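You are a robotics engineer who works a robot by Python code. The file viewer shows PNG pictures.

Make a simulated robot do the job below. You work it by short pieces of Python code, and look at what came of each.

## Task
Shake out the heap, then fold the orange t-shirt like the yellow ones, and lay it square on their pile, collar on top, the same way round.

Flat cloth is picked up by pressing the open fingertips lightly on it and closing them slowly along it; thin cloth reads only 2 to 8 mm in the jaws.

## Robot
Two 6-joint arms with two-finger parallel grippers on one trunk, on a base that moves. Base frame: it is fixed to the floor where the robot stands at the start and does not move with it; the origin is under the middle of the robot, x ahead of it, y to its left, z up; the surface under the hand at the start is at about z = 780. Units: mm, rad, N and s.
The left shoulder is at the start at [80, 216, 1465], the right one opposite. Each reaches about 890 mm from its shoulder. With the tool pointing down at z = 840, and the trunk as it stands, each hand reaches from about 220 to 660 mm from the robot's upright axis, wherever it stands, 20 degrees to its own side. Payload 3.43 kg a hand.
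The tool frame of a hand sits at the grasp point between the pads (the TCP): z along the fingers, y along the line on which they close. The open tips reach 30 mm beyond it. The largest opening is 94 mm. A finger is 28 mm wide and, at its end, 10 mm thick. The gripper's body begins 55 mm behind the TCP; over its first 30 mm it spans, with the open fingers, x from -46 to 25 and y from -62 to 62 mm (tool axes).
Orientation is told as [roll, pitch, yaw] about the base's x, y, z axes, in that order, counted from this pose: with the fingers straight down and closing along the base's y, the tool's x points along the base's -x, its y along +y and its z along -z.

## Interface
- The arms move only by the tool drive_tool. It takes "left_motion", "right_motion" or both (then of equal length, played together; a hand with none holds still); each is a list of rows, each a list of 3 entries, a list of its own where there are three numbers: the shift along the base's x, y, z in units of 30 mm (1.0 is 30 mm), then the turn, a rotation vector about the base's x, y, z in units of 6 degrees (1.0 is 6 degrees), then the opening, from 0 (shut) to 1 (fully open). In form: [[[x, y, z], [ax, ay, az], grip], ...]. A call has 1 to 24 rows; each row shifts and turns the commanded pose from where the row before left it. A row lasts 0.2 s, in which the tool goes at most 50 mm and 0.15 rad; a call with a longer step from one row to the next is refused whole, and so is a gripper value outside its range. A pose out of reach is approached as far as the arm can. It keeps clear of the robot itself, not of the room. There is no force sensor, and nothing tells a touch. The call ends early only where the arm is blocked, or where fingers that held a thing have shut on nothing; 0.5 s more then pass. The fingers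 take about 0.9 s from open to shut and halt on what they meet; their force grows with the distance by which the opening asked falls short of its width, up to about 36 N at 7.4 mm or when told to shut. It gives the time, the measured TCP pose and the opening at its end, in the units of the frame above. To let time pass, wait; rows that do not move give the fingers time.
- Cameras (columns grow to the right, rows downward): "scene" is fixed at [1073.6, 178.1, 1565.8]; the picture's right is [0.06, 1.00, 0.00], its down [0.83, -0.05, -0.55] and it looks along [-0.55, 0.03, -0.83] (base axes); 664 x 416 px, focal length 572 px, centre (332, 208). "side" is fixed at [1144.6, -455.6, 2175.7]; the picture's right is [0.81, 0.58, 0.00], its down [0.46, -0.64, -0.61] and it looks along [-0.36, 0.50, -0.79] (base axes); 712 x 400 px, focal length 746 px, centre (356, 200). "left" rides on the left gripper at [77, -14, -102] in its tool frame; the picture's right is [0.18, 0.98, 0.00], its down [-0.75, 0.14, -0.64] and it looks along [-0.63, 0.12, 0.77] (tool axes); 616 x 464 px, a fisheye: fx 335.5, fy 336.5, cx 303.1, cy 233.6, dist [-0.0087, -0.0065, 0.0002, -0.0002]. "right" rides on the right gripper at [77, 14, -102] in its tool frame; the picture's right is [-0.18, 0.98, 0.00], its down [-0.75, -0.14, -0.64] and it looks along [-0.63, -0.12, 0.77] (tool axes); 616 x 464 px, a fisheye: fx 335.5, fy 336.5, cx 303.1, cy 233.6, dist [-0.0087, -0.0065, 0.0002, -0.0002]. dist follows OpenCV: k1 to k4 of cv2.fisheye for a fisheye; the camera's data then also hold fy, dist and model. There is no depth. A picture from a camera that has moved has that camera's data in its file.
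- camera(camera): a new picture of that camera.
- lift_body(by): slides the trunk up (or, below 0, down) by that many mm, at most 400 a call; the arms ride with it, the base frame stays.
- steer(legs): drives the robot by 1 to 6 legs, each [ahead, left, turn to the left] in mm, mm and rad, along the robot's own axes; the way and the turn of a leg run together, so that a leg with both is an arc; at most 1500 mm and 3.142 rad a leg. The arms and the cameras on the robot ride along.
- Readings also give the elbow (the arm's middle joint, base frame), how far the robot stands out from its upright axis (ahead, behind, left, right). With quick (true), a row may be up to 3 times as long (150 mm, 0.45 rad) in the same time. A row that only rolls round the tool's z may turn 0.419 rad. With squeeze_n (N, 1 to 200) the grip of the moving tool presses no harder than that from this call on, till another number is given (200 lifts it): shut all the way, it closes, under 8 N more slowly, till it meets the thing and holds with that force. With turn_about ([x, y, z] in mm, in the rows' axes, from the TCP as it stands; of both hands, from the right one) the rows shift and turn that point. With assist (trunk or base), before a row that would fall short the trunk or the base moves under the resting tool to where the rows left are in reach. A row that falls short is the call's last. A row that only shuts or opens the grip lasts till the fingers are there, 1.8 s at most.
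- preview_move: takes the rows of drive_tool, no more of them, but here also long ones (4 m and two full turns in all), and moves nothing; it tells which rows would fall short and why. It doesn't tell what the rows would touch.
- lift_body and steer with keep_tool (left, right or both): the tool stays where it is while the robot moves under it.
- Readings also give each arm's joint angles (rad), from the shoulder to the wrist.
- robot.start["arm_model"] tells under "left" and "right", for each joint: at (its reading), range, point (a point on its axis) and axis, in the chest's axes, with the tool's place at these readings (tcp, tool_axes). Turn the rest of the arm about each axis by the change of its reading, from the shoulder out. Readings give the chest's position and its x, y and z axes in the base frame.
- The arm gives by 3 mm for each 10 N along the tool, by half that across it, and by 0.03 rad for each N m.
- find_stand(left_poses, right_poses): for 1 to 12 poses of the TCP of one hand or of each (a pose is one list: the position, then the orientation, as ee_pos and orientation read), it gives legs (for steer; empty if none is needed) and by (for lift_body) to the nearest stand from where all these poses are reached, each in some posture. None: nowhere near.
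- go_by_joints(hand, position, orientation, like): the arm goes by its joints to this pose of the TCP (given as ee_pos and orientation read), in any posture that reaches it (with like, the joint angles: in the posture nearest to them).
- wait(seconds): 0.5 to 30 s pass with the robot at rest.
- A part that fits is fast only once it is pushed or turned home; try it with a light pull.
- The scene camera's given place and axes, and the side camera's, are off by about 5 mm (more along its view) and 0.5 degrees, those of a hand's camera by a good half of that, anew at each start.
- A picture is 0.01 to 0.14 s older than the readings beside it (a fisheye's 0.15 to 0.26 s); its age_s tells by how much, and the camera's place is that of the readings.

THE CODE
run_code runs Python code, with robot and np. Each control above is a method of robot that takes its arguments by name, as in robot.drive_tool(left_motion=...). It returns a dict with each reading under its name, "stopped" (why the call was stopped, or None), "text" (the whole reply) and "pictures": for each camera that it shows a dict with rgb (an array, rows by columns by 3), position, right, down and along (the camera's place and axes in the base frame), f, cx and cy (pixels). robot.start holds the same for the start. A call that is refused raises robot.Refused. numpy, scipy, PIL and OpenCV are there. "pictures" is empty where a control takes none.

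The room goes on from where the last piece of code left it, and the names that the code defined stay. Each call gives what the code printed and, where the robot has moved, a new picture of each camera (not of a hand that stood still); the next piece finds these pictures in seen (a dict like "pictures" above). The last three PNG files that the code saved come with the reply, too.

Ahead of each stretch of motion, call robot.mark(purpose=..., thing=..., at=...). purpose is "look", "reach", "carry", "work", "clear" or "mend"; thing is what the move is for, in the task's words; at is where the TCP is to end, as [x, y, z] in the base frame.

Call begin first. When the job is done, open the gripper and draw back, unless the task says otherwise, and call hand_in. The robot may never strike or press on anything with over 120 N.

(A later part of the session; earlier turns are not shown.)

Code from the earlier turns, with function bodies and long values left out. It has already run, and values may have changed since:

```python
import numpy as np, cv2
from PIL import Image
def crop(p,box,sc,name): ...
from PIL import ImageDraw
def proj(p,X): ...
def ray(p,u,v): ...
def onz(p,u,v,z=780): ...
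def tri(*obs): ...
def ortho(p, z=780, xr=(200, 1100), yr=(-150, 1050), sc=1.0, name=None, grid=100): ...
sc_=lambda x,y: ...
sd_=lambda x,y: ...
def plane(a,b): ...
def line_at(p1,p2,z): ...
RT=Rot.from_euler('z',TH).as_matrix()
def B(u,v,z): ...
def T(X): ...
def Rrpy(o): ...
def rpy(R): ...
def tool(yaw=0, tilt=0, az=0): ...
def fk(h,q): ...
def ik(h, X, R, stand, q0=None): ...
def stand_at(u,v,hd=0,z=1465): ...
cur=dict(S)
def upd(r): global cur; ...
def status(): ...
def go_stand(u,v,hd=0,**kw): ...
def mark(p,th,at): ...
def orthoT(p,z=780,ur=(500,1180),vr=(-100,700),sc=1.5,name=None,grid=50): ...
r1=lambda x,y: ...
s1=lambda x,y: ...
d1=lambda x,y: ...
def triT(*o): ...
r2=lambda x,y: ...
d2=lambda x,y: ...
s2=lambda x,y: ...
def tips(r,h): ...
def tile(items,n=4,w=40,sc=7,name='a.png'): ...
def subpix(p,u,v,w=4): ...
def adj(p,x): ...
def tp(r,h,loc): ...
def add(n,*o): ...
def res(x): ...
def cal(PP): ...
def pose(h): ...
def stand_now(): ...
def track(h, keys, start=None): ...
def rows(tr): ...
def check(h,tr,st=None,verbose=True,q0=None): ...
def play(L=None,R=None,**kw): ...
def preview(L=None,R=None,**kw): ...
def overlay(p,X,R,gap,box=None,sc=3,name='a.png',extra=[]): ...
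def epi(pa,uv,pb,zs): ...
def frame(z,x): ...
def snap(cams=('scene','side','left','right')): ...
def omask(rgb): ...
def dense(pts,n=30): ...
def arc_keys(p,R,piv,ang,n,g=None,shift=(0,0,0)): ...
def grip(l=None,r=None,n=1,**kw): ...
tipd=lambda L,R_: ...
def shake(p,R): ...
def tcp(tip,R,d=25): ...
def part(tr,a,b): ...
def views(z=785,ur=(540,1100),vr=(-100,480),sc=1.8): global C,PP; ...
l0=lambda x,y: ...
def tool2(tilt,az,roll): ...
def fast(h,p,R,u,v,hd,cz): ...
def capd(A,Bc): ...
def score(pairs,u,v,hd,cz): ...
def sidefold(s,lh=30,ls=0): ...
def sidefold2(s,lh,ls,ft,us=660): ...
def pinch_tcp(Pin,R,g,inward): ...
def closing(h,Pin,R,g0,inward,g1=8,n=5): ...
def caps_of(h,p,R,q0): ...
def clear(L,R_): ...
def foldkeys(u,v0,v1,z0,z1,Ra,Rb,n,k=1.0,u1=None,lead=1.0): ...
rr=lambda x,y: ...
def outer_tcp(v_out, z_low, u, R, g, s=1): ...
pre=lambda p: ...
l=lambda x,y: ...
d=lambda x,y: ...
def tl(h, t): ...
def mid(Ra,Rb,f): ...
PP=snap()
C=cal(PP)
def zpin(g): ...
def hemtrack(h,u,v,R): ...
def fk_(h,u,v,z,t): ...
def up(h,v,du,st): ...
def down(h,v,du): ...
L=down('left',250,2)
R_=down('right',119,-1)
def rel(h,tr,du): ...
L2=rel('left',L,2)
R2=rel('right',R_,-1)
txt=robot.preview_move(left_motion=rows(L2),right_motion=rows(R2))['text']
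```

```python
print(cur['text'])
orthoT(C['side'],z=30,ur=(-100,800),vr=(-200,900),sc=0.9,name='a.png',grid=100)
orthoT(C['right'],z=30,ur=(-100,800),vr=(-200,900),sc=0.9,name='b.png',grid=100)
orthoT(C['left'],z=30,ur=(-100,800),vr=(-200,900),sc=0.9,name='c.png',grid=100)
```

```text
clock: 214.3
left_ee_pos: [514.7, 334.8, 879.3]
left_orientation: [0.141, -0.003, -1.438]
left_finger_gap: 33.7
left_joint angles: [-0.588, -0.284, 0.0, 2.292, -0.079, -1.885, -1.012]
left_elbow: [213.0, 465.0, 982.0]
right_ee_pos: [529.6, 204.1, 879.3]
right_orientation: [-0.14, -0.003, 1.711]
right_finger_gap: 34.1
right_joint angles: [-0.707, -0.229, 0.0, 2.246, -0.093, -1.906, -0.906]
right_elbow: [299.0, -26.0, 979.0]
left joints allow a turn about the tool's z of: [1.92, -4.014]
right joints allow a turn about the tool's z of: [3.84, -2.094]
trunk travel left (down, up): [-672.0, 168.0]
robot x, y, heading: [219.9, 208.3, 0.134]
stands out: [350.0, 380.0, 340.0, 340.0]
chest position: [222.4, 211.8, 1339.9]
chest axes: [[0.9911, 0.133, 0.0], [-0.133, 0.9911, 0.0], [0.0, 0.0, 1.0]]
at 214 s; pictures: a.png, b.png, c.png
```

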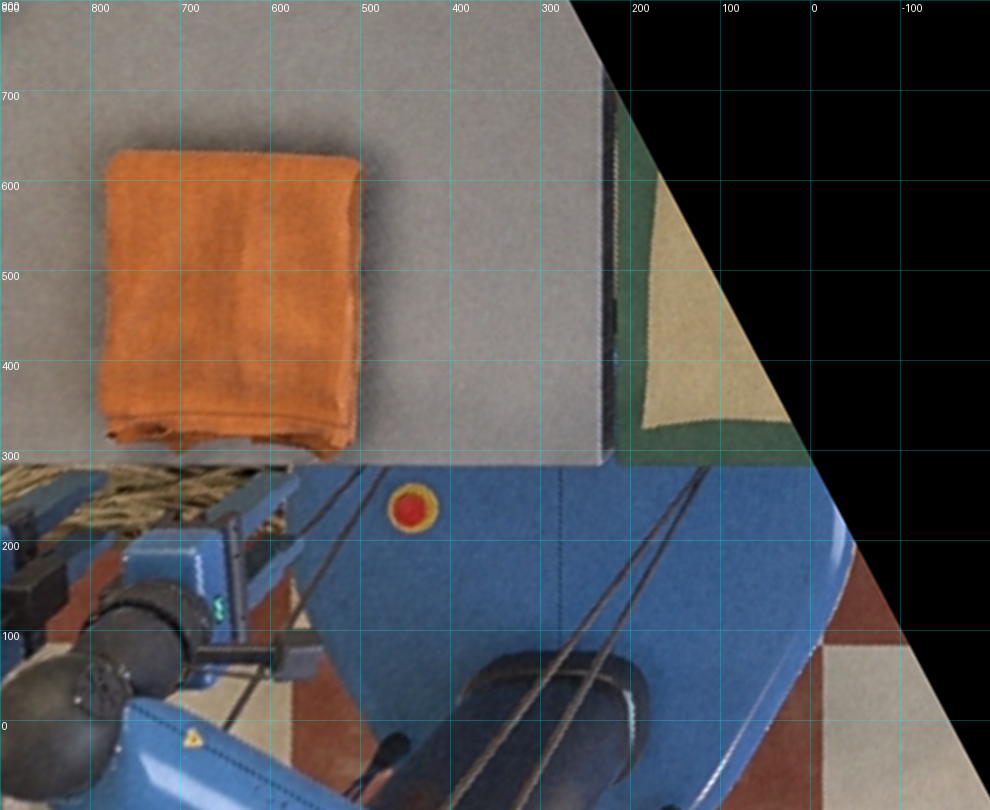

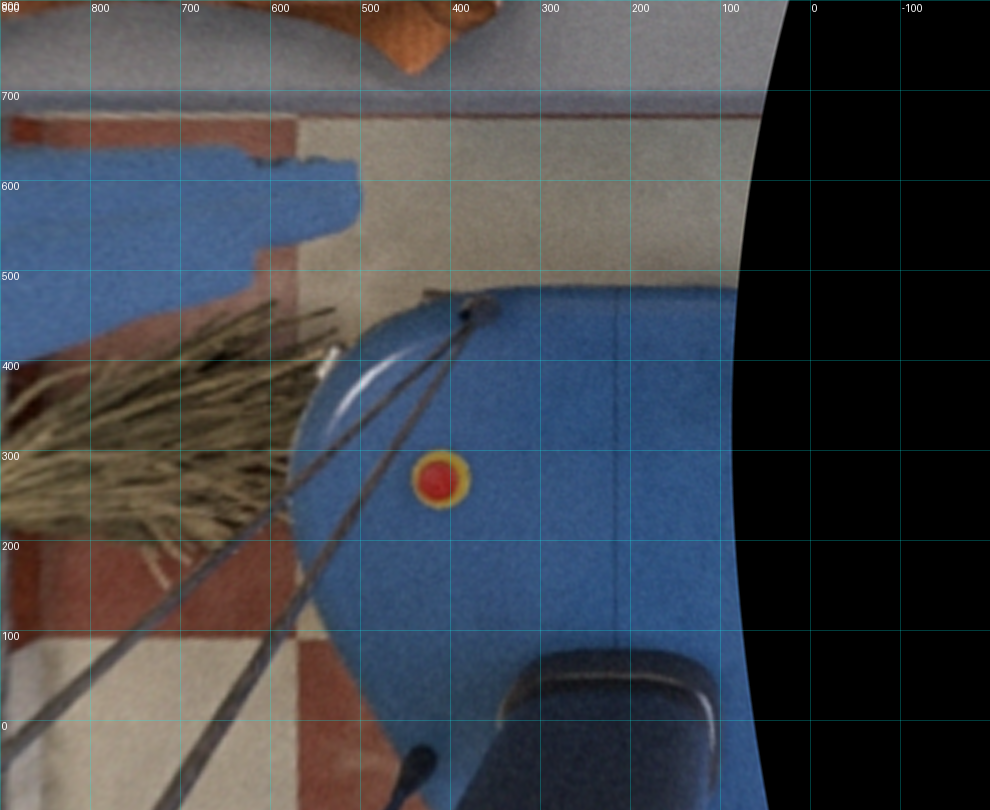

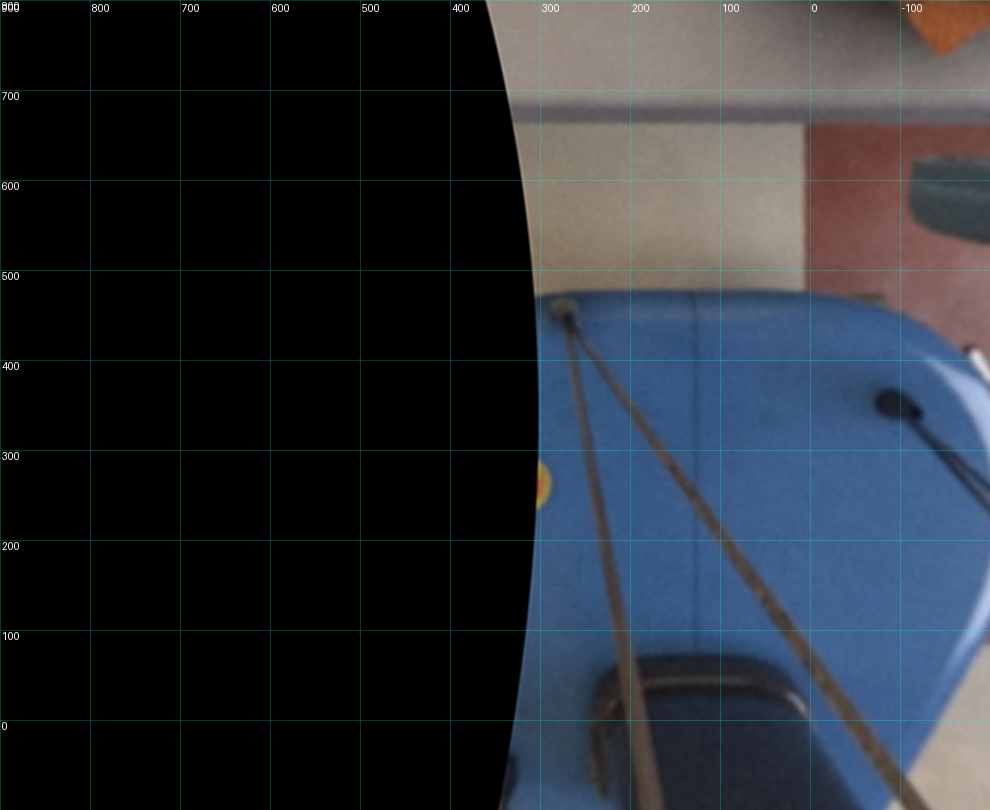

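```python
lay=[(1080,1050,32),(1080,1012,32),(1035,1005,34),(1005,998,36),(954,965,42),(908,922,48),(885,885,52),(874,853,55)]
for st in [(382,178,0),(375,172,10),(370,166,15),(360,160,20),(340,160,20),(360,155,25)]:
  for cz in (1400,1465):
    print(st,cz)
    for h,v in (('left',559),('right',429)):
        q=np.array([-0.25,0.3,0,1.5,0.04,-1.55,-1.32]); o=[]
        for u,z,t in lay:
            R=tl(h,t); X=tcp((u,v,z),R,30); q[3]=max(q[3],1.0)
            q,e,pts=ik(h,B(*X),R,stand_at(st[0],st[1],st[2],cz),q)
            o.append('%.0f/%.2f/%.2f/%.2f'%(e,q[0],q[3],q[5]))
        print('  ',h,' '.join(o))
```

```text
(382, 178, 0) 1400
   left 0/0.32/1.53/-1.58 0/0.32/1.47/-1.48 0/0.36/1.67/-1.51 0/0.39/1.78/-1.49 0/0.46/1.91/-1.33 0/0.55/1.92/-1.11 0/0.61/1.85/-0.94 0/0.65/1.74/-0.83
   right 9/-0.75/0.22/-1.05 17/-0.75/0.22/-0.97 0/-0.81/0.57/-1.18 0/-0.86/0.82/-1.27 0/-0.95/1.01/-1.26 0/-1.04/1.03/-1.20 0/-1.10/0.93/-1.13 0/-1.13/0.74/-1.06
(382, 178, 0) 1465
   left 0/0.32/1.42/-1.41 0/0.32/1.34/-1.31 0/0.36/1.54/-1.33 0/0.39/1.64/-1.31 0/0.46/1.74/-1.14 0/0.55/1.72/-0.93 0/0.61/1.62/-0.78 0/0.65/1.49/-0.68
   right 23/-0.75/0.22/-0.92 33/-0.75/0.22/-0.84 9/-0.81/0.22/-0.90 0/-0.86/0.50/-1.04 0/-0.95/0.75/-1.08 0/-1.04/0.71/-1.02 0/-1.10/0.39/-0.92 15/-1.12/0.22/-0.85
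(375, 172, 10) 1400
   left 0/0.12/1.32/-1.48 0/0.12/1.26/-1.38 0/0.14/1.49/-1.43 0/0.17/1.62/-1.43 0/0.23/1.77/-1.28 0/0.29/1.81/-1.07 0/0.34/1.75/-0.90 0/0.37/1.65/-0.77
   right 0/-0.60/0.65/-1.29 0/-0.60/0.49/-1.16 0/-0.66/0.88/-1.33 0/-0.71/1.04/-1.37 0/-0.81/1.17/-1.34 0/-0.91/1.17/-1.27 0/-0.97/1.07/-1.19 0/-1.00/0.91/-1.13
(375, 172, 10) 1465
   left 0/0.12/1.20/-1.31 0/0.12/1.11/-1.20 0/0.14/1.35/-1.25 0/0.17/1.48/-1.25 0/0.23/1.61/-1.10 0/0.29/1.61/-0.88 0/0.34/1.52/-0.72 0/0.37/1.39/-0.61
   right 1/-0.60/0.22/-0.99 12/-0.60/0.22/-0.91 0/-0.66/0.63/-1.12 0/-0.71/0.83/-1.19 0/-0.81/0.96/-1.17 0/-0.91/0.90/-1.10 0/-0.97/0.70/-1.03 2/-1.00/0.22/-0.92
(370, 166, 15) 1400
   left 0/0.02/1.18/-1.41 0/0.02/1.11/-1.32 0/0.05/1.37/-1.38 0/0.07/1.51/-1.39 0/0.12/1.68/-1.26 0/0.19/1.74/-1.05 0/0.23/1.68/-0.88 0/0.25/1.59/-0.75
   right 0/-0.52/0.79/-1.36 0/-0.52/0.68/-1.25 0/-0.58/0.98/-1.37 0/-0.63/1.11/-1.41 0/-0.73/1.23/-1.37 0/-0.84/1.22/-1.29 0/-0.90/1.12/-1.22 0/-0.93/0.97/-1.16
(370, 166, 15) 1465
   left 0/0.02/1.05/-1.24 0/0.02/0.94/-1.13 0/0.05/1.22/-1.20 0/0.07/1.37/-1.21 0/0.12/1.52/-1.07 0/0.19/1.54/-0.87 0/0.23/1.45/-0.70 0/0.25/1.32/-0.59
   right 0/-0.52/0.55/-1.16 3/-0.52/0.22/-0.94 0/-0.58/0.76/-1.18 0/-0.63/0.92/-1.23 0/-0.73/1.03/-1.20 0/-0.84/0.97/-1.13 0/-0.90/0.78/-1.06 0/-0.93/0.42/-0.98
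(360, 160, 20) 1400
   left 0/-0.07/0.97/-1.31 0/-0.07/0.89/-1.21 0/-0.05/1.21/-1.31 0/-0.03/1.37/-1.33 0/0.02/1.57/-1.22 0/0.08/1.64/-1.03 0/0.11/1.59/-0.86 0/0.14/1.50/-0.72
   right 0/-0.43/0.87/-1.40 0/-0.43/0.77/-1.30 0/-0.50/1.04/-1.40 0/-0.54/1.17/-1.43 0/-0.65/1.28/-1.38 0/-0.75/1.27/-1.30 0/-0.82/1.16/-1.23 0/-0.85/1.02/-1.17
(360, 160, 20) 1465
   left 0/-0.07/0.81/-1.13 0/-0.07/0.65/-0.99 0/-0.05/1.04/-1.12 0/-0.03/1.22/-1.15 0/0.02/1.39/-1.03 0/0.08/1.43/-0.84 0/0.11/1.35/-0.68 0/0.14/1.23/-0.56
   right 0/-0.43/0.68/-1.21 0/-0.43/0.45/-1.05 0/-0.50/0.84/-1.22 0/-0.54/0.98/-1.26 0/-0.65/1.08/-1.22 0/-0.75/1.02/-1.15 0/-0.82/0.84/-1.08 0/-0.85/0.55/-1.01
(340, 160, 20) 1400
   left 0/-0.08/0.81/-1.23 0/-0.08/0.70/-1.12 0/-0.06/1.09/-1.25 0/-0.04/1.27/-1.29 0/0.01/1.49/-1.19 0/0.06/1.57/-1.01 0/0.09/1.53/-0.84 0/0.11/1.44/-0.70
   right 0/-0.41/0.73/-1.32 0/-0.41/0.60/-1.21 0/-0.47/0.94/-1.34 0/-0.52/1.08/-1.38 0/-0.62/1.22/-1.35 0/-0.72/1.22/-1.27 0/-0.78/1.12/-1.20 0/-0.81/0.97/-1.13
(340, 160, 20) 1465
   left 0/-0.08/0.58/-1.02 2/-0.08/0.22/-0.77 0/-0.06/0.90/-1.06 0/-0.04/1.11/-1.10 0/0.01/1.31/-1.00 0/0.06/1.36/-0.82 0/0.09/1.29/-0.65 0/0.11/1.16/-0.53
   right 0/-0.41/0.44/-1.10 7/-0.41/0.22/-0.92 0/-0.47/0.71/-1.15 0/-0.52/0.89/-1.21 0/-0.62/1.01/-1.18 0/-0.72/0.96/-1.11 0/-0.78/0.78/-1.04 0/-0.81/0.43/-0.95
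(360, 155, 25) 1400
   left 0/-0.16/0.79/-1.22 0/-0.16/0.68/-1.11 0/-0.13/1.08/-1.25 0/-0.11/1.26/-1.28 0/-0.07/1.48/-1.19 0/-0.02/1.56/-1.01 0/0.02/1.52/-0.84 0/0.04/1.43/-0.71
   right 0/-0.35/1.00/-1.46 0/-0.35/0.92/-1.37 0/-0.42/1.14/-1.45 0/-0.47/1.26/-1.47 0/-0.57/1.36/-1.42 0/-0.69/1.33/-1.34 0/-0.75/1.23/-1.26 0/-0.79/1.09/-1.20
(360, 155, 25) 1465
   left 0/-0.16/0.56/-1.01 3/-0.16/0.22/-0.77 0/-0.13/0.89/-1.06 0/-0.11/1.10/-1.10 0/-0.07/1.30/-1.00 0/-0.02/1.35/-0.82 0/0.02/1.28/-0.66 0/0.04/1.15/-0.54
   right 0/-0.35/0.85/-1.29 0/-0.35/0.70/-1.17 0/-0.42/0.97/-1.27 0/-0.47/1.09/-1.30 0/-0.57/1.17/-1.25 0/-0.69/1.10/-1.18 0/-0.75/0.93/-1.12 0/-0.79/0.68/-1.05
at 214 s; pictures: none, as the robot has not moved
```

```python
TP=20
def zpin2(g): return max(789.0,780.3+g*np.sin(np.radians(TP)))
def foldpinch(h,u,v):
    R=tl(h,-TP); p,R0_=pose(h); a=pinch_tcp((u,v,zpin2(44)),R,44,(-1,0,0))
    ks=[(9,(a[0]-22,v,872),tl(h,-14),44/94),(12,a+[0,0,16],R,44/94),(14,a,R,44/94)]
    gs=[38,32,26,20,15,11]
    for i,g in enumerate(gs): ks.append((15+i,pinch_tcp((u,v,zpin2(g)),R,g,(-1,0,0)),R,g/94 if g>11 else 0.0))
    ks.append((21,None,None,0.0))
    return track(h,ks)
L=foldpinch('left',763,262); R_=foldpinch('right',759,131)
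QL,_=check('left',L);QR,_=check('right',R_);print(clear(L,R_)); print(QL[:,5].round(2)); print(L[0].round())
txt=robot.preview_move(left_motion=rows(L),right_motion=rows(R_))['text']; print(txt)
def lift(h,tr,du):
    v=tr[0][-1][1]; ks=[]
    for i,(u,z,t) in zip((2,6,12),((768,812,-16),(778,895,6),(810,990,32))):
        X,R=fk_(h,u+du,v,z,t); ks.append((i,X,R,0.0))
    return track(h,ks,start=(tr[0][-1],tr[1][-1]))
LL=lift('left',L,1); RR=lift('right',R_,-1)
a,_=check('left',LL,q0=QL[-1]); b,_=check('right',RR,q0=QR[-1]); print(a[:,5].round(2),b[:,5].round(2))
```

```text
left rows 21 max step 35.3 0.043 ik err 9.7 at 8 max dq 0.14 q end [-0.25  0.54  0.    1.01  0.09 -1.9  -1.31] min elbow z 976.0
right rows 21 max step 35.1 0.043 ik err 6.2 at 7 max dq 0.14 q end [-0.32  0.57  0.    0.97  0.11 -1.87 -1.24] min elbow z 976.0
[28, 28, 28, 28, 27, 27, 27, 27, 27, 27, 27, 27, 27, 27, 27, 27, 27, 27, 27, 27, 27, 27]
[-1.89 -1.94 -1.98 -2.01 -2.01 -2.01 -2.01 -2.01 -2.01 -2.01 -2.01 -1.96
 -1.91 -1.88 -1.86 -1.86 -1.86 -1.87 -1.88 -1.89 -1.9  -1.9 ]
[[555. 262. 879.]
 [591. 262. 879.]
 [623. 262. 879.]
 [653. 262. 879.]
 [681. 262. 878.]
 [705. 262. 877.]
 [726. 262. 876.]
 [745. 262. 875.]
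 [760. 262. 874.]
 [772. 262. 872.]
 [782. 262. 863.]
 [791. 262. 846.]
 [794. 262. 832.]
 [794. 262. 822.]
 [794. 262. 816.]
 [791. 262. 815.]
 [788. 262. 814.]
 [785. 262. 813.]
 [783. 262. 814.]
 [780. 262. 815.]
 [778. 262. 815.]
 [778. 262. 815.]]
left hand would fall short: row 4, 5, 6, 7, 8, 9 (row 4: joint 5 at its end (1 is at the shoulder); short by 9.0 mm and 0.017 rad; another posture of the arm reaches the last pose; with assist the robot looks for a place from which the rows are in reach)
right hand would fall short: row 5, 7, 9 (row 5: joint 5 at its end (1 is at the shoulder); short by 24.0 mm and 0.052 rad; another posture of the arm reaches the last pose; with assist the robot looks for a place from which the rows are in reach)
left rows 12 max step 22.9 0.096 ik err 0.0 at 7 max dq 0.16 q end [-0.35  0.25  0.    2.08 -0.19 -1.79 -1.31] min elbow z 998.0
right rows 12 max step 22.9 0.096 ik err 0.0 at 7 max dq 0.16 q end [-0.44  0.28  0.    2.04 -0.23 -1.79 -1.24] min elbow z 1002.0
[-1.9  -1.93 -1.96 -1.97 -1.98 -1.99 -1.97 -1.96 -1.94 -1.92 -1.89 -1.84
 -1.79] [-1.87 -1.9  -1.93 -1.95 -1.97 -1.97 -1.96 -1.95 -1.94 -1.91 -1.88 -1.84
 -1.79]
at 214 s; pictures: scene, side
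```

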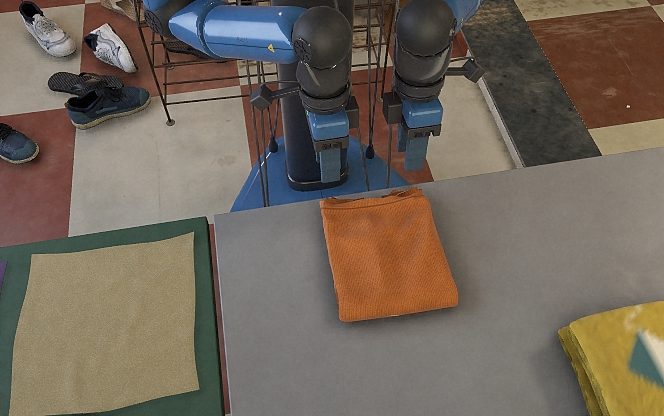

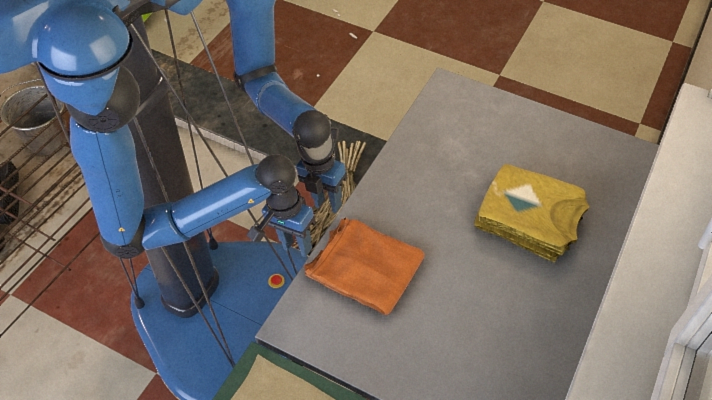

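```python
def foldpinch(h,u,v):
    R=tl(h,-TP); p,R0_=pose(h); a=pinch_tcp((u,v,zpin2(44)),R,44,(-1,0,0))
    ks=[(6,(712,v,868),tl(h,1),40/94),(9,(a[0]-16,v,857),tl(h,-9),44/94),(12,a+[0,0,16],R,44/94),(14,a,R,44/94)]
    gs=[38,32,26,20,15,11]
    for i,g in enumerate(gs): ks.append((15+i,pinch_tcp((u,v,zpin2(g)),R,g,(-1,0,0)),R,g/94 if g>11 else 0.0))
    ks.append((21,None,None,0.0))
    return track(h,ks)
L=foldpinch('left',763,262); R_=foldpinch('right',759,131)
QL,_=check('left',L);QR,_=check('right',R_); print(QL[:,5].round(2))
txt=robot.preview_move(left_motion=rows(L),right_motion=rows(R_))['text']; print(txt)
if 'every row is in reach' in txt:
    mark('reach','folded orange t-shirt (its fold edge)',L[0][-1])
    play(L,R_); status()
    views(z=800,ur=(540,900),vr=(40,360),sc=2.8)
    crop(PP['left'],(170,70,400,260),4,'a.png'); crop(PP['right'],(220,70,450,260),4,'b.png')
```

```text
left rows 21 max step 28.4 0.064 ik err 0.0 at 10 max dq 0.15 q end [-0.25  0.54  0.    1.01  0.09 -1.9  -1.31] min elbow z 976.0
right rows 21 max step 29.9 0.064 ik err 0.0 at 10 max dq 0.14 q end [-0.32  0.57  0.    0.97  0.11 -1.87 -1.24] min elbow z 976.0
[-1.89 -1.91 -1.93 -1.94 -1.95 -1.95 -1.94 -1.95 -1.95 -1.95 -1.95 -1.93
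 -1.91 -1.88 -1.86 -1.86 -1.86 -1.87 -1.88 -1.89 -1.9  -1.9 ]
every row is in reach
left off [-0.2 -0.7  1.4] 0.2
right off [0.1 0.2 1.8] 0.2
left T [778.3 261.3 816.7] z-axis [-0.34  0.   -0.94] y-axis [ 0.94  0.   -0.34] gap 8.0 q [-0.25  0.54  0.    1.02  0.09 -1.9  -1.3 ] elb [ 541.  341. 1049.]
right T [774.6 131.2 817.1] z-axis [-0.34 -0.   -0.94] y-axis [-0.94 -0.    0.34] gap 9.1 q [-0.32  0.57  0.    0.98  0.11 -1.88 -1.24] elb [ 544.   34. 1054.]
base T [246. 177.   0.] -0.1 chest 1340.0 t 219.0
at 219 s; pictures: scene, right, left, side, a.png, b.png
```

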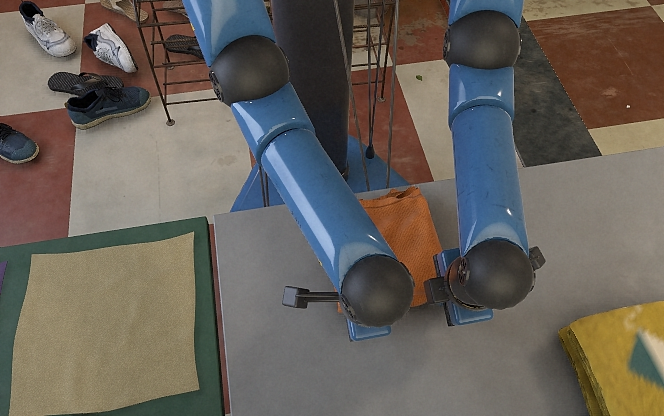

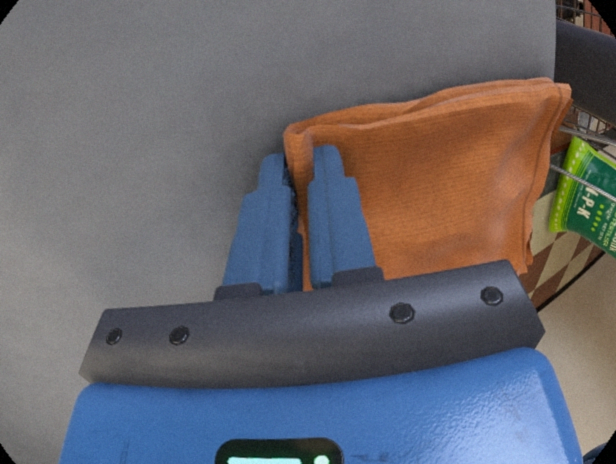

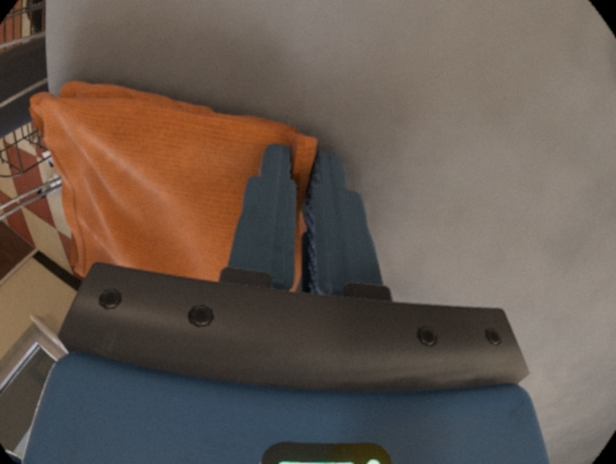

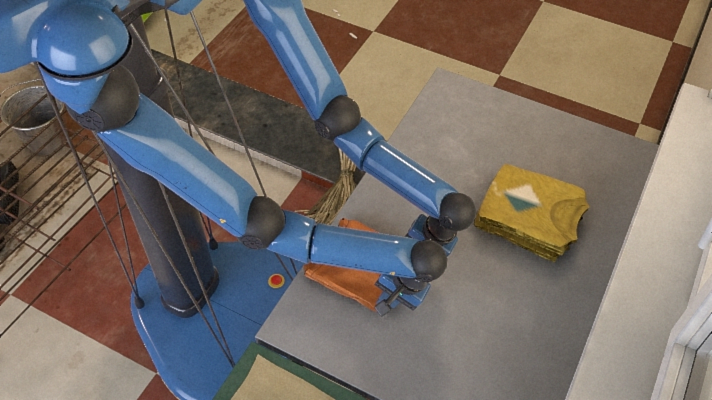

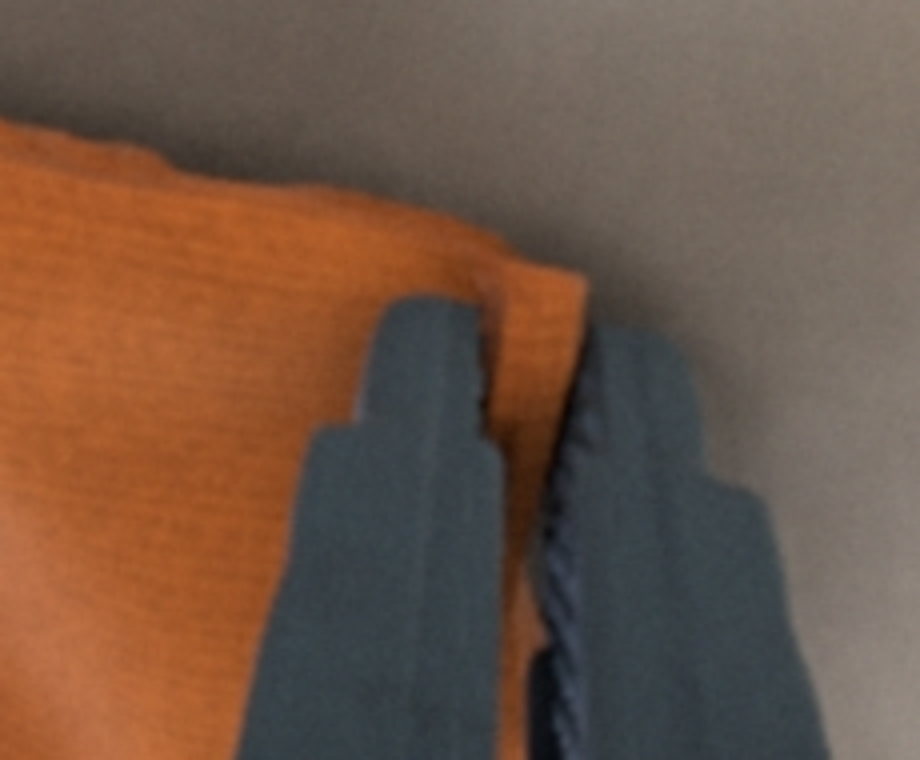

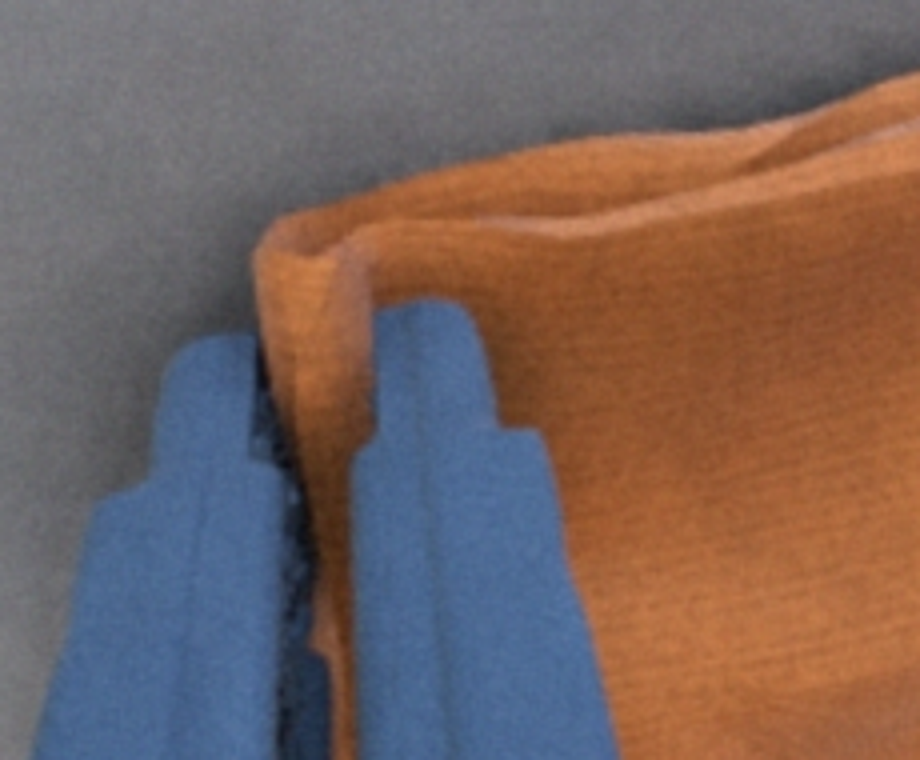

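```python
def lift(h,tr,du):
    v=tr[0][-1][1]; ks=[]
    for i,(u,z,t) in zip((2,6,13),((768,808,-15),(778,885,7),(812,990,32))):
        X,R=fk_(h,u+du,v,z,t); ks.append((i,X,R,0.0))
    return track(h,ks,start=(tr[0][-1],tr[1][-1]))
LL=lift('left',L,1); RR=lift('right',R_,-1)
a,_=check('left',LL); b,_=check('right',RR); print(a[:,5].round(2))
txt=robot.preview_move(left_motion=rows(LL),right_motion=rows(RR))['text']; print(txt)
if 'every row is in reach' in txt:
    mark('carry','folded orange t-shirt',fk_('left',874,559,853,55)[0])
    play(LL,RR)
    if not cur['stopped']: upd(robot.lift_body(by=75))
    status()
    PP=snap(); C=cal(PP); crop(PP['scene'],(280,120,540,380),3.5,'a.png'); crop(PP['side'],(330,130,600,340),3.5,'b.png')
```

```text
left rows 13 max step 21.5 0.096 ik err 0.0 at 6 max dq 0.16 q end [-0.35  0.25  0.    2.07 -0.19 -1.79 -1.31] min elbow z 999.0
right rows 13 max step 21.5 0.096 ik err 0.0 at 6 max dq 0.16 q end [-0.44  0.28  0.    2.03 -0.23 -1.79 -1.25] min elbow z 1002.0
[-1.89 -1.92 -1.94 -1.94 -1.95 -1.95 -1.93 -1.93 -1.92 -1.9  -1.89 -1.86
 -1.83 -1.79]
every row is in reach
left off [-0.4  0.1 -0.5] 0.3
right off [-0.1  0.3 -0.2] 0.1
left T [ 796.6  262.  1089.6] z-axis [ 0.53  0.   -0.85] y-axis [0.85 0.   0.53] gap 5.6 q [-0.35  0.25  0.    2.08 -0.2  -1.79 -1.3 ] elb [ 447.  352. 1073.]
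right T [ 795.1  131.  1090.3] z-axis [ 0.53 -0.   -0.85] y-axis [-0.85  0.   -0.53] gap 7.0 q [-0.44  0.28  0.    2.03 -0.23 -1.79 -1.24] elb [ 452.   22. 1077.]
base T [246. 177.   0.] -0.1 chest 1415.1 t 224.9
at 225 s; pictures: scene, right, left, side, a.png, b.png
```

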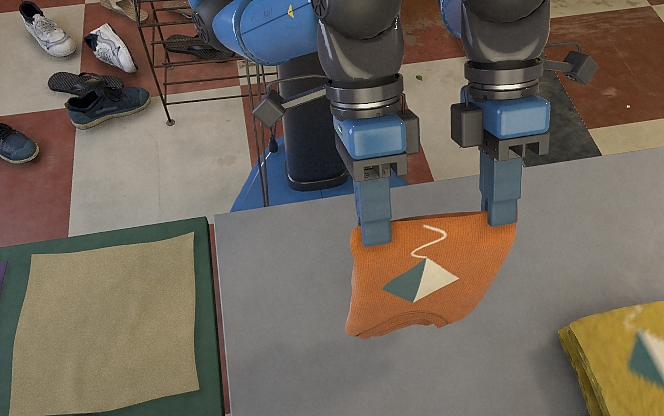

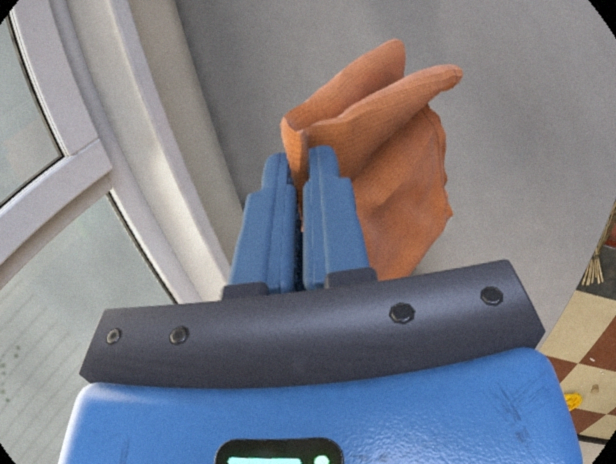

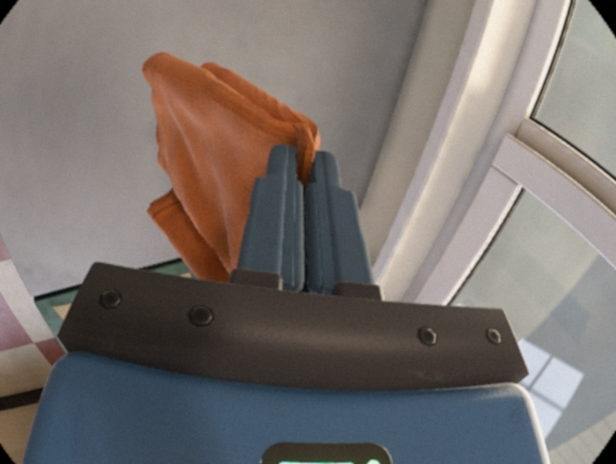

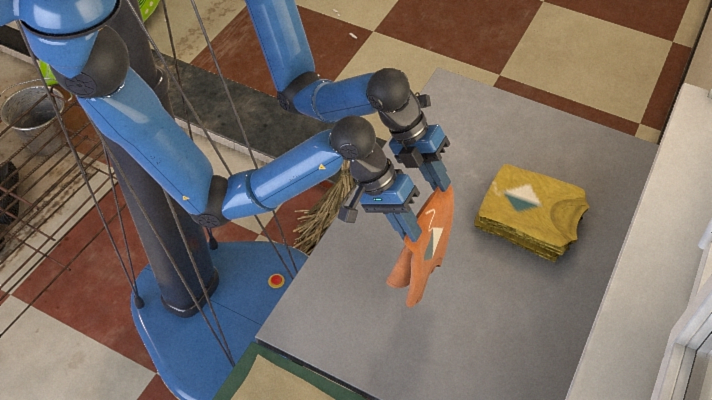

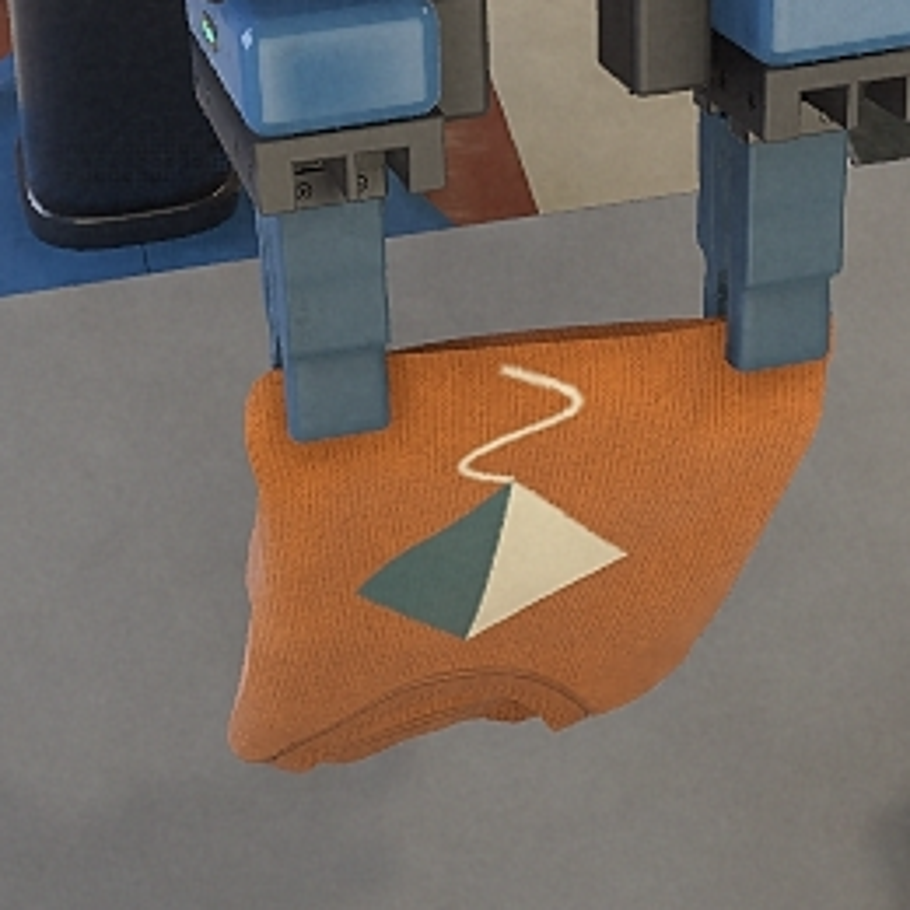

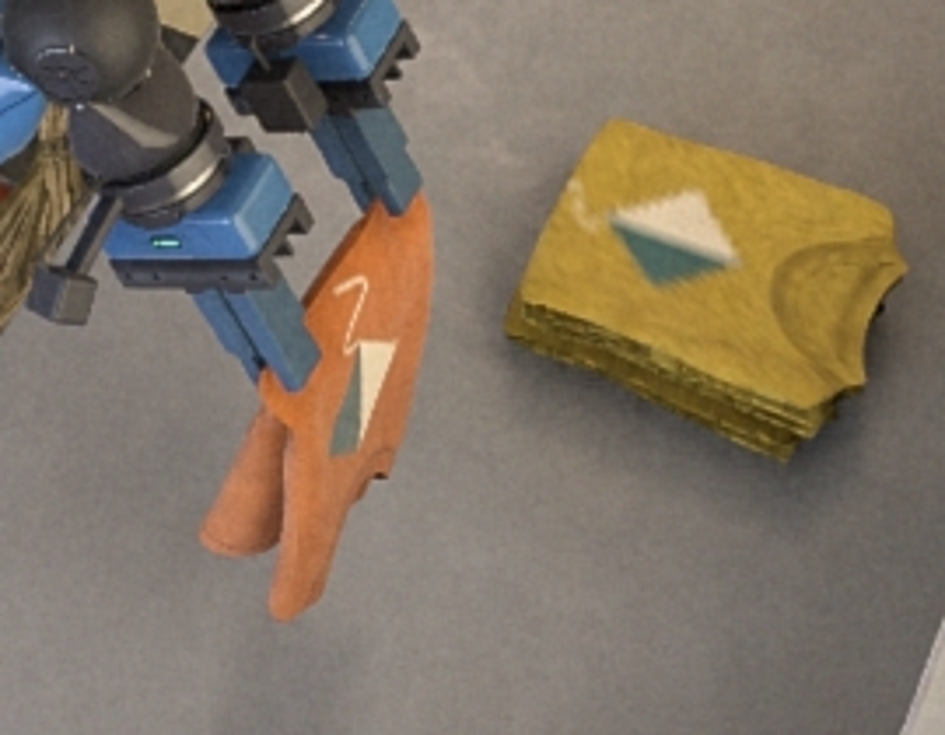

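```python
crop(PP['left'],(120,30,360,300),3.5,'a.png'); crop(PP['right'],(250,20,490,300),3.5,'b.png')
def px(box,sc,x,y): return (box[0]+x/sc,box[1]+y/sc)
bs=(280,120);bd=(330,130)
for n,a,b in (('R shoulder',(243,757),(283,617)),('L collar tip',(556,730),(385,477)),('kite top',(467,639),(360,449)),('kite bottom',(512,481),(361,342))):
    try: print(n,triT([(C['scene'],px(bs,3.5,*a)),(C['side'],px(bd,3.5,*b))]))
    except Exception as e: print(e); break
```

```text
not enough values to unpack (expected 3, got 2)
at 225 s; pictures: a.png, b.png
```

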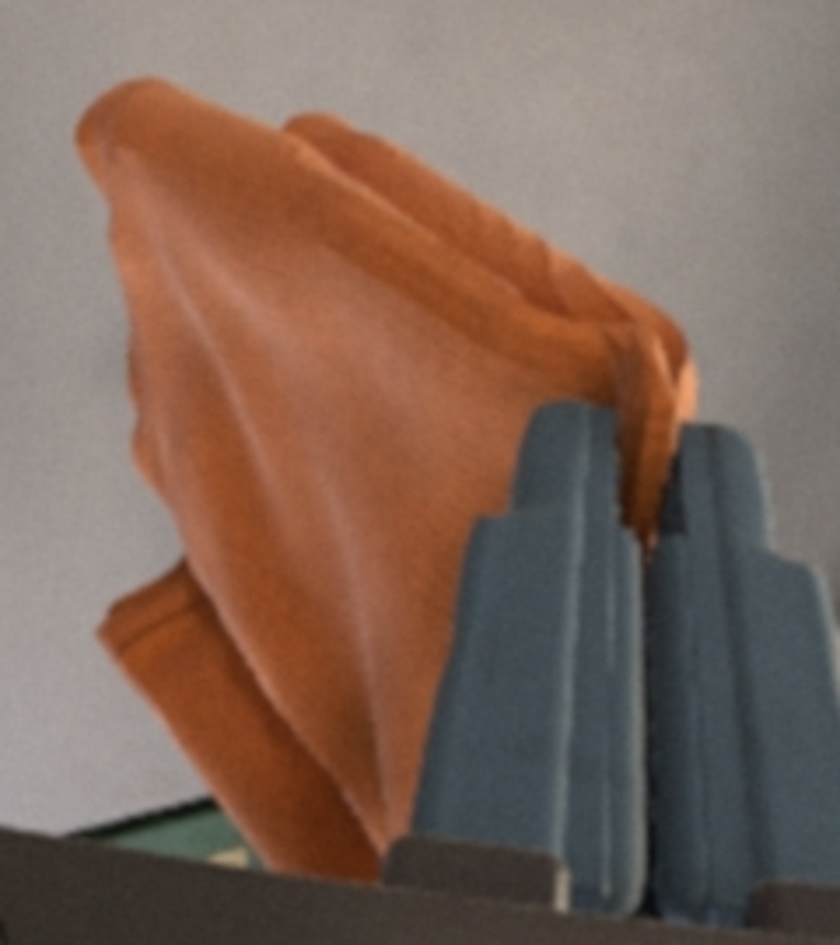

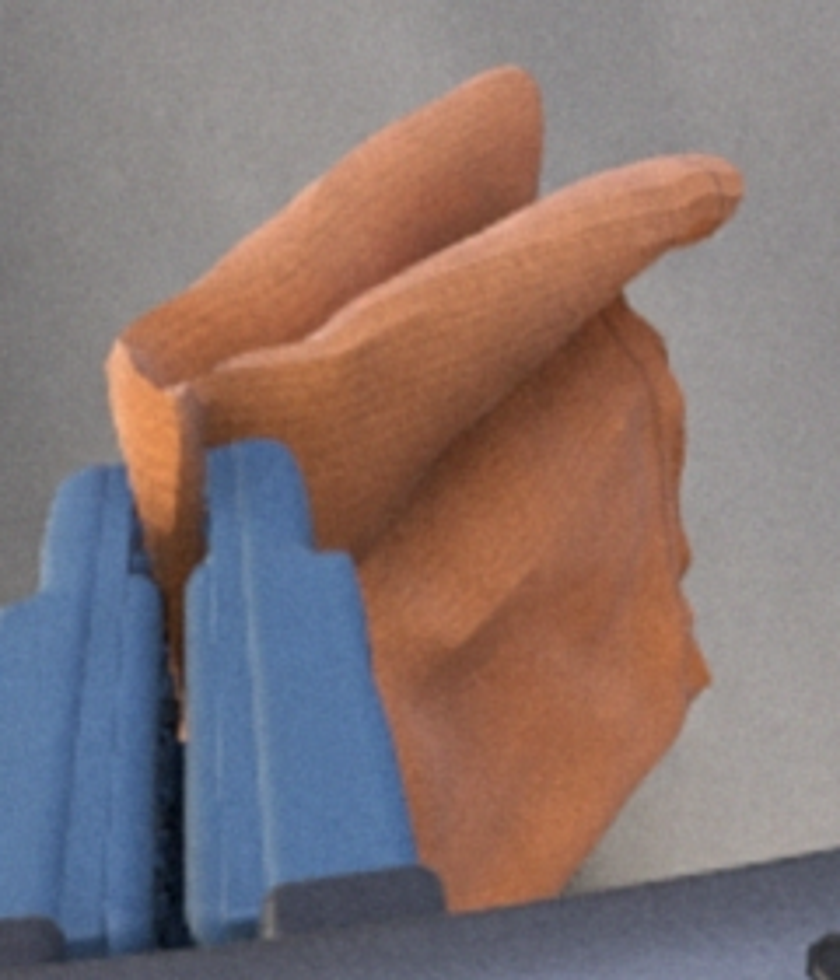

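```python
bl=(120,30); br=(250,20)
def O(c,box,x,y): return (C[c],*px(box,3.5,x,y))
print('R shoulder',triT(O('scene',bs,243,757),O('side',bd,283,617),O('right',br,515,68)))
print('L collar tip',triT(O('scene',bs,556,730),O('side',bd,385,477)))
print('kite top',triT(O('scene',bs,467,639),O('side',bd,360,449)))
print('kite bottom',triT(O('scene',bs,512,481),O('side',bd,361,342)))
print('R hem corner',triT(O('side',bd,202,542),O('right',br,742,185),O('left',bl,99,632)))
print('L hem corner',triT(O('right',br,710,683),O('left',bl,80,135)))
print('L shoulder',triT(O('scene',bs,683,660),O('left',bl,310,115)))
# pile reference
for n,(x,y) in (('pile kite top',(739,265)),('pile kite bottom',(610,217)),('tipL',(906,268)),('tipR',(863,385)),('shR',(812,412)),('shL',(890,210)),('nearL',(617,120)),('nearR',(522,300))):
    print(n,T(onz(C['side'],*px(bd,3.5,x,y),837)).round())
```

```text
R shoulder (array([830.8, 107.3, 861.2]), array([2. , 2.7, 2.4]))
L collar tip (array([844.2, 222.6, 863.4]), array([0.8, 0.8]))
kite top (array([838.7, 179. , 949.5]), array([0., 0.]))
kite bottom (array([ 828.3,  184.3, 1038.8]), array([0., 0.]))
R hem corner (array([769.9, 125. , 881.8]), array([3.2, 4.1, 1.7]))
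L hem corner (array([770. , 271.2, 889.7]), array([0.6, 0.6]))
L shoulder (array([831.9, 270.8, 878.5]), array([1.4, 1.4]))
pile kite top [975. 495. 837.]
pile kite bottom [888. 493. 837.]
tipL [1071.  543.  837.]
tipR [1074.  441.  837.]
shR [1053.  407.  837.]
shL [1048.  584.  837.]
nearL [862. 573. 837.]
nearR [862. 403. 837.]
at 225 s; pictures: none, as the robot has not moved
```

```python
for z in (780,850,900,950,1000,1100):
    print(z,[T(onz(C['side'],x,y,z)).round().tolist() for x,y in ((683,85),(567,400),(655,146),(560,400))])
crop(PP['side'],(520,40,712,400),2.6,'a.png')
def orthoU(p,u,vr,zr,sc,name):
    zs=np.arange(zr[1],zr[0],-1/sc); vs=np.arange(vr[1],vr[0],-1/sc); V,Z=np.meshgrid(vs,zs)
    uv=proj(p,np.stack([np.full_like(V,u),V,Z],-1)@RT.T).astype(np.float32)
    I=Image.fromarray(cv2.remap(p['rgb'],uv[...,0],uv[...,1],cv2.INTER_CUBIC)); D=ImageDraw.Draw(I,'RGBA')
    for z in range(zr[0],zr[1]+1,50): D.line([(0,(zr[1]-z)*sc),(I.width,(zr[1]-z)*sc)],fill=(0,255,255,70)); D.text((2,(zr[1]-z)*sc),str(z))
    for v in range(vr[0],vr[1]+1,100): D.text(((vr[1]-v)*sc,2),str(v))
    I.save(name)
orthoU(C['right'],1160,(0,900),(700,1200),1,'b.png')
orthoU(C['side'],1160,(0,900),(700,1200),1,'c.png')
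```

```text
780 [[1174.0, 1110.0, 780.0], [1174.0, 108.0, 780.0], [1162.0, 855.0, 780.0], [1161.0, 102.0, 780.0]]
850 [[1169.0, 1024.0, 850.0], [1168.0, 72.0, 850.0], [1157.0, 782.0, 850.0], [1157.0, 66.0, 850.0]]
900 [[1165.0, 963.0, 900.0], [1165.0, 47.0, 900.0], [1154.0, 729.0, 900.0], [1154.0, 41.0, 900.0]]
950 [[1161.0, 901.0, 950.0], [1161.0, 21.0, 950.0], [1151.0, 677.0, 950.0], [1150.0, 16.0, 950.0]]
1000 [[1158.0, 839.0, 1000.0], [1157.0, -4.0, 1000.0], [1147.0, 625.0, 1000.0], [1147.0, -10.0, 1000.0]]
1100 [[1150.0, 716.0, 1100.0], [1150.0, -56.0, 1100.0], [1141.0, 520.0, 1100.0], [1141.0, -61.0, 1100.0]]
at 225 s; pictures: a.png, b.png, c.png
```

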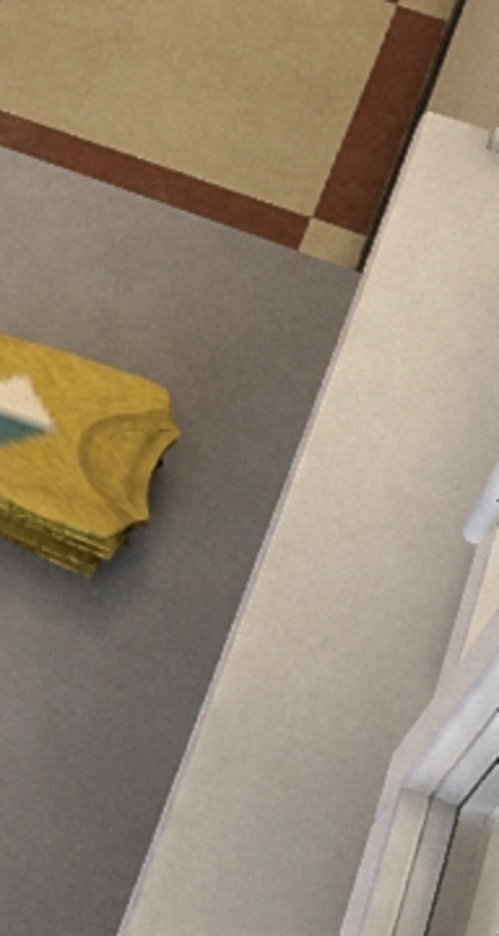

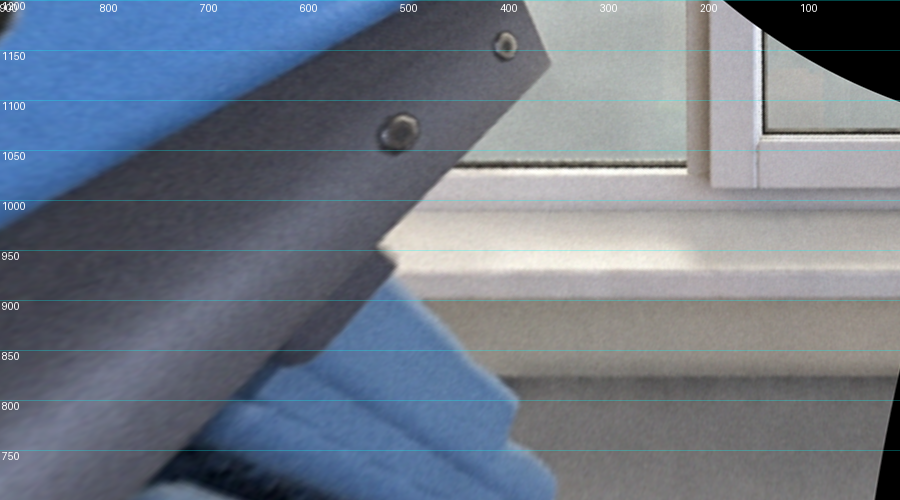

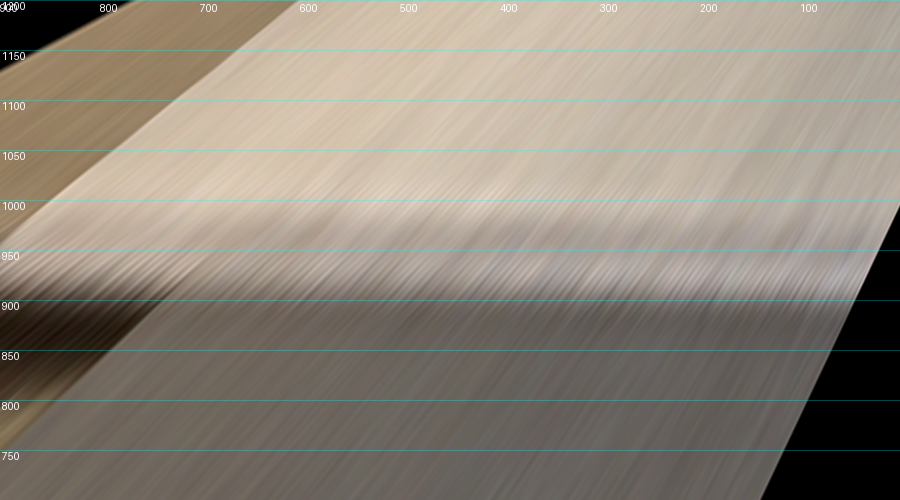

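```python
go_stand(362,158,20); status()
def laytrack(h,v):
    ks=[]
    for i,(u,z,t) in ((9,(1070,1066,34)),(12,(1104,1045,37)),(15,(1106,1008,38))):
        X,R=fk_(h,u,v,z,t); ks.append((i,X,R,0.0))
    return track(h,ks)
VC=497
L=laytrack('left',VC+65.5); R_=laytrack('right',VC-65.5)
QL,_=check('left',L); QR,_=check('right',R_); print(clear(L,R_)); print(np.linalg.norm(L[0]-R_[0],axis=1).round(1)); print(QL[:,3].round(2),QR[:,3].round(2))
preview(L,R_)
```

```text
left T [ 852.9  427.  1089.5] z-axis [ 0.5   0.19 -0.85] y-axis [0.79 0.29 0.53] gap 5.4 q [-0.35  0.25  0.    2.08 -0.2  -1.79 -1.3 ] elb [ 493.  391. 1073.]
right T [ 896.4  303.5 1090. ] z-axis [ 0.5   0.18 -0.85] y-axis [-0.8  -0.29 -0.53] gap 7.0 q [-0.44  0.28  0.    2.03 -0.23 -1.79 -1.24] elb [ 610.   83. 1077.]
base T [365. 162.   0.] 20.0 chest 1415.0 t 227.9
left rows 15 max step 39.2 0.04 ik err 0.0 at 14 max dq 0.11 q end [-0.07  0.85  0.    0.79  0.2  -1.01 -1.9 ] min elbow z 1073.0
right rows 15 max step 32.4 0.039 ik err 0.0 at 13 max dq 0.12 q end [-0.44  0.92  0.    0.66 -0.5  -1.13 -0.67] min elbow z 1077.0
[26, 25, 24, 24, 24, 25, 26, 26, 26, 26, 26, 26, 26, 26, 26, 26]
[131.  129.8 129.3 129.2 129.4 129.8 130.2 130.6 130.9 131.  131.  131.
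 131.  131.  131.  131. ]
[2.07 1.97 1.87 1.76 1.65 1.54 1.43 1.32 1.22 1.13 1.04 0.95 0.9  0.87
 0.84 0.79] [2.03 1.91 1.79 1.67 1.54 1.42 1.31 1.2  1.09 1.   0.93 0.84 0.79 0.76
 0.71 0.66]
every row is in reach
at 228 s; pictures: scene, right, left, side
```

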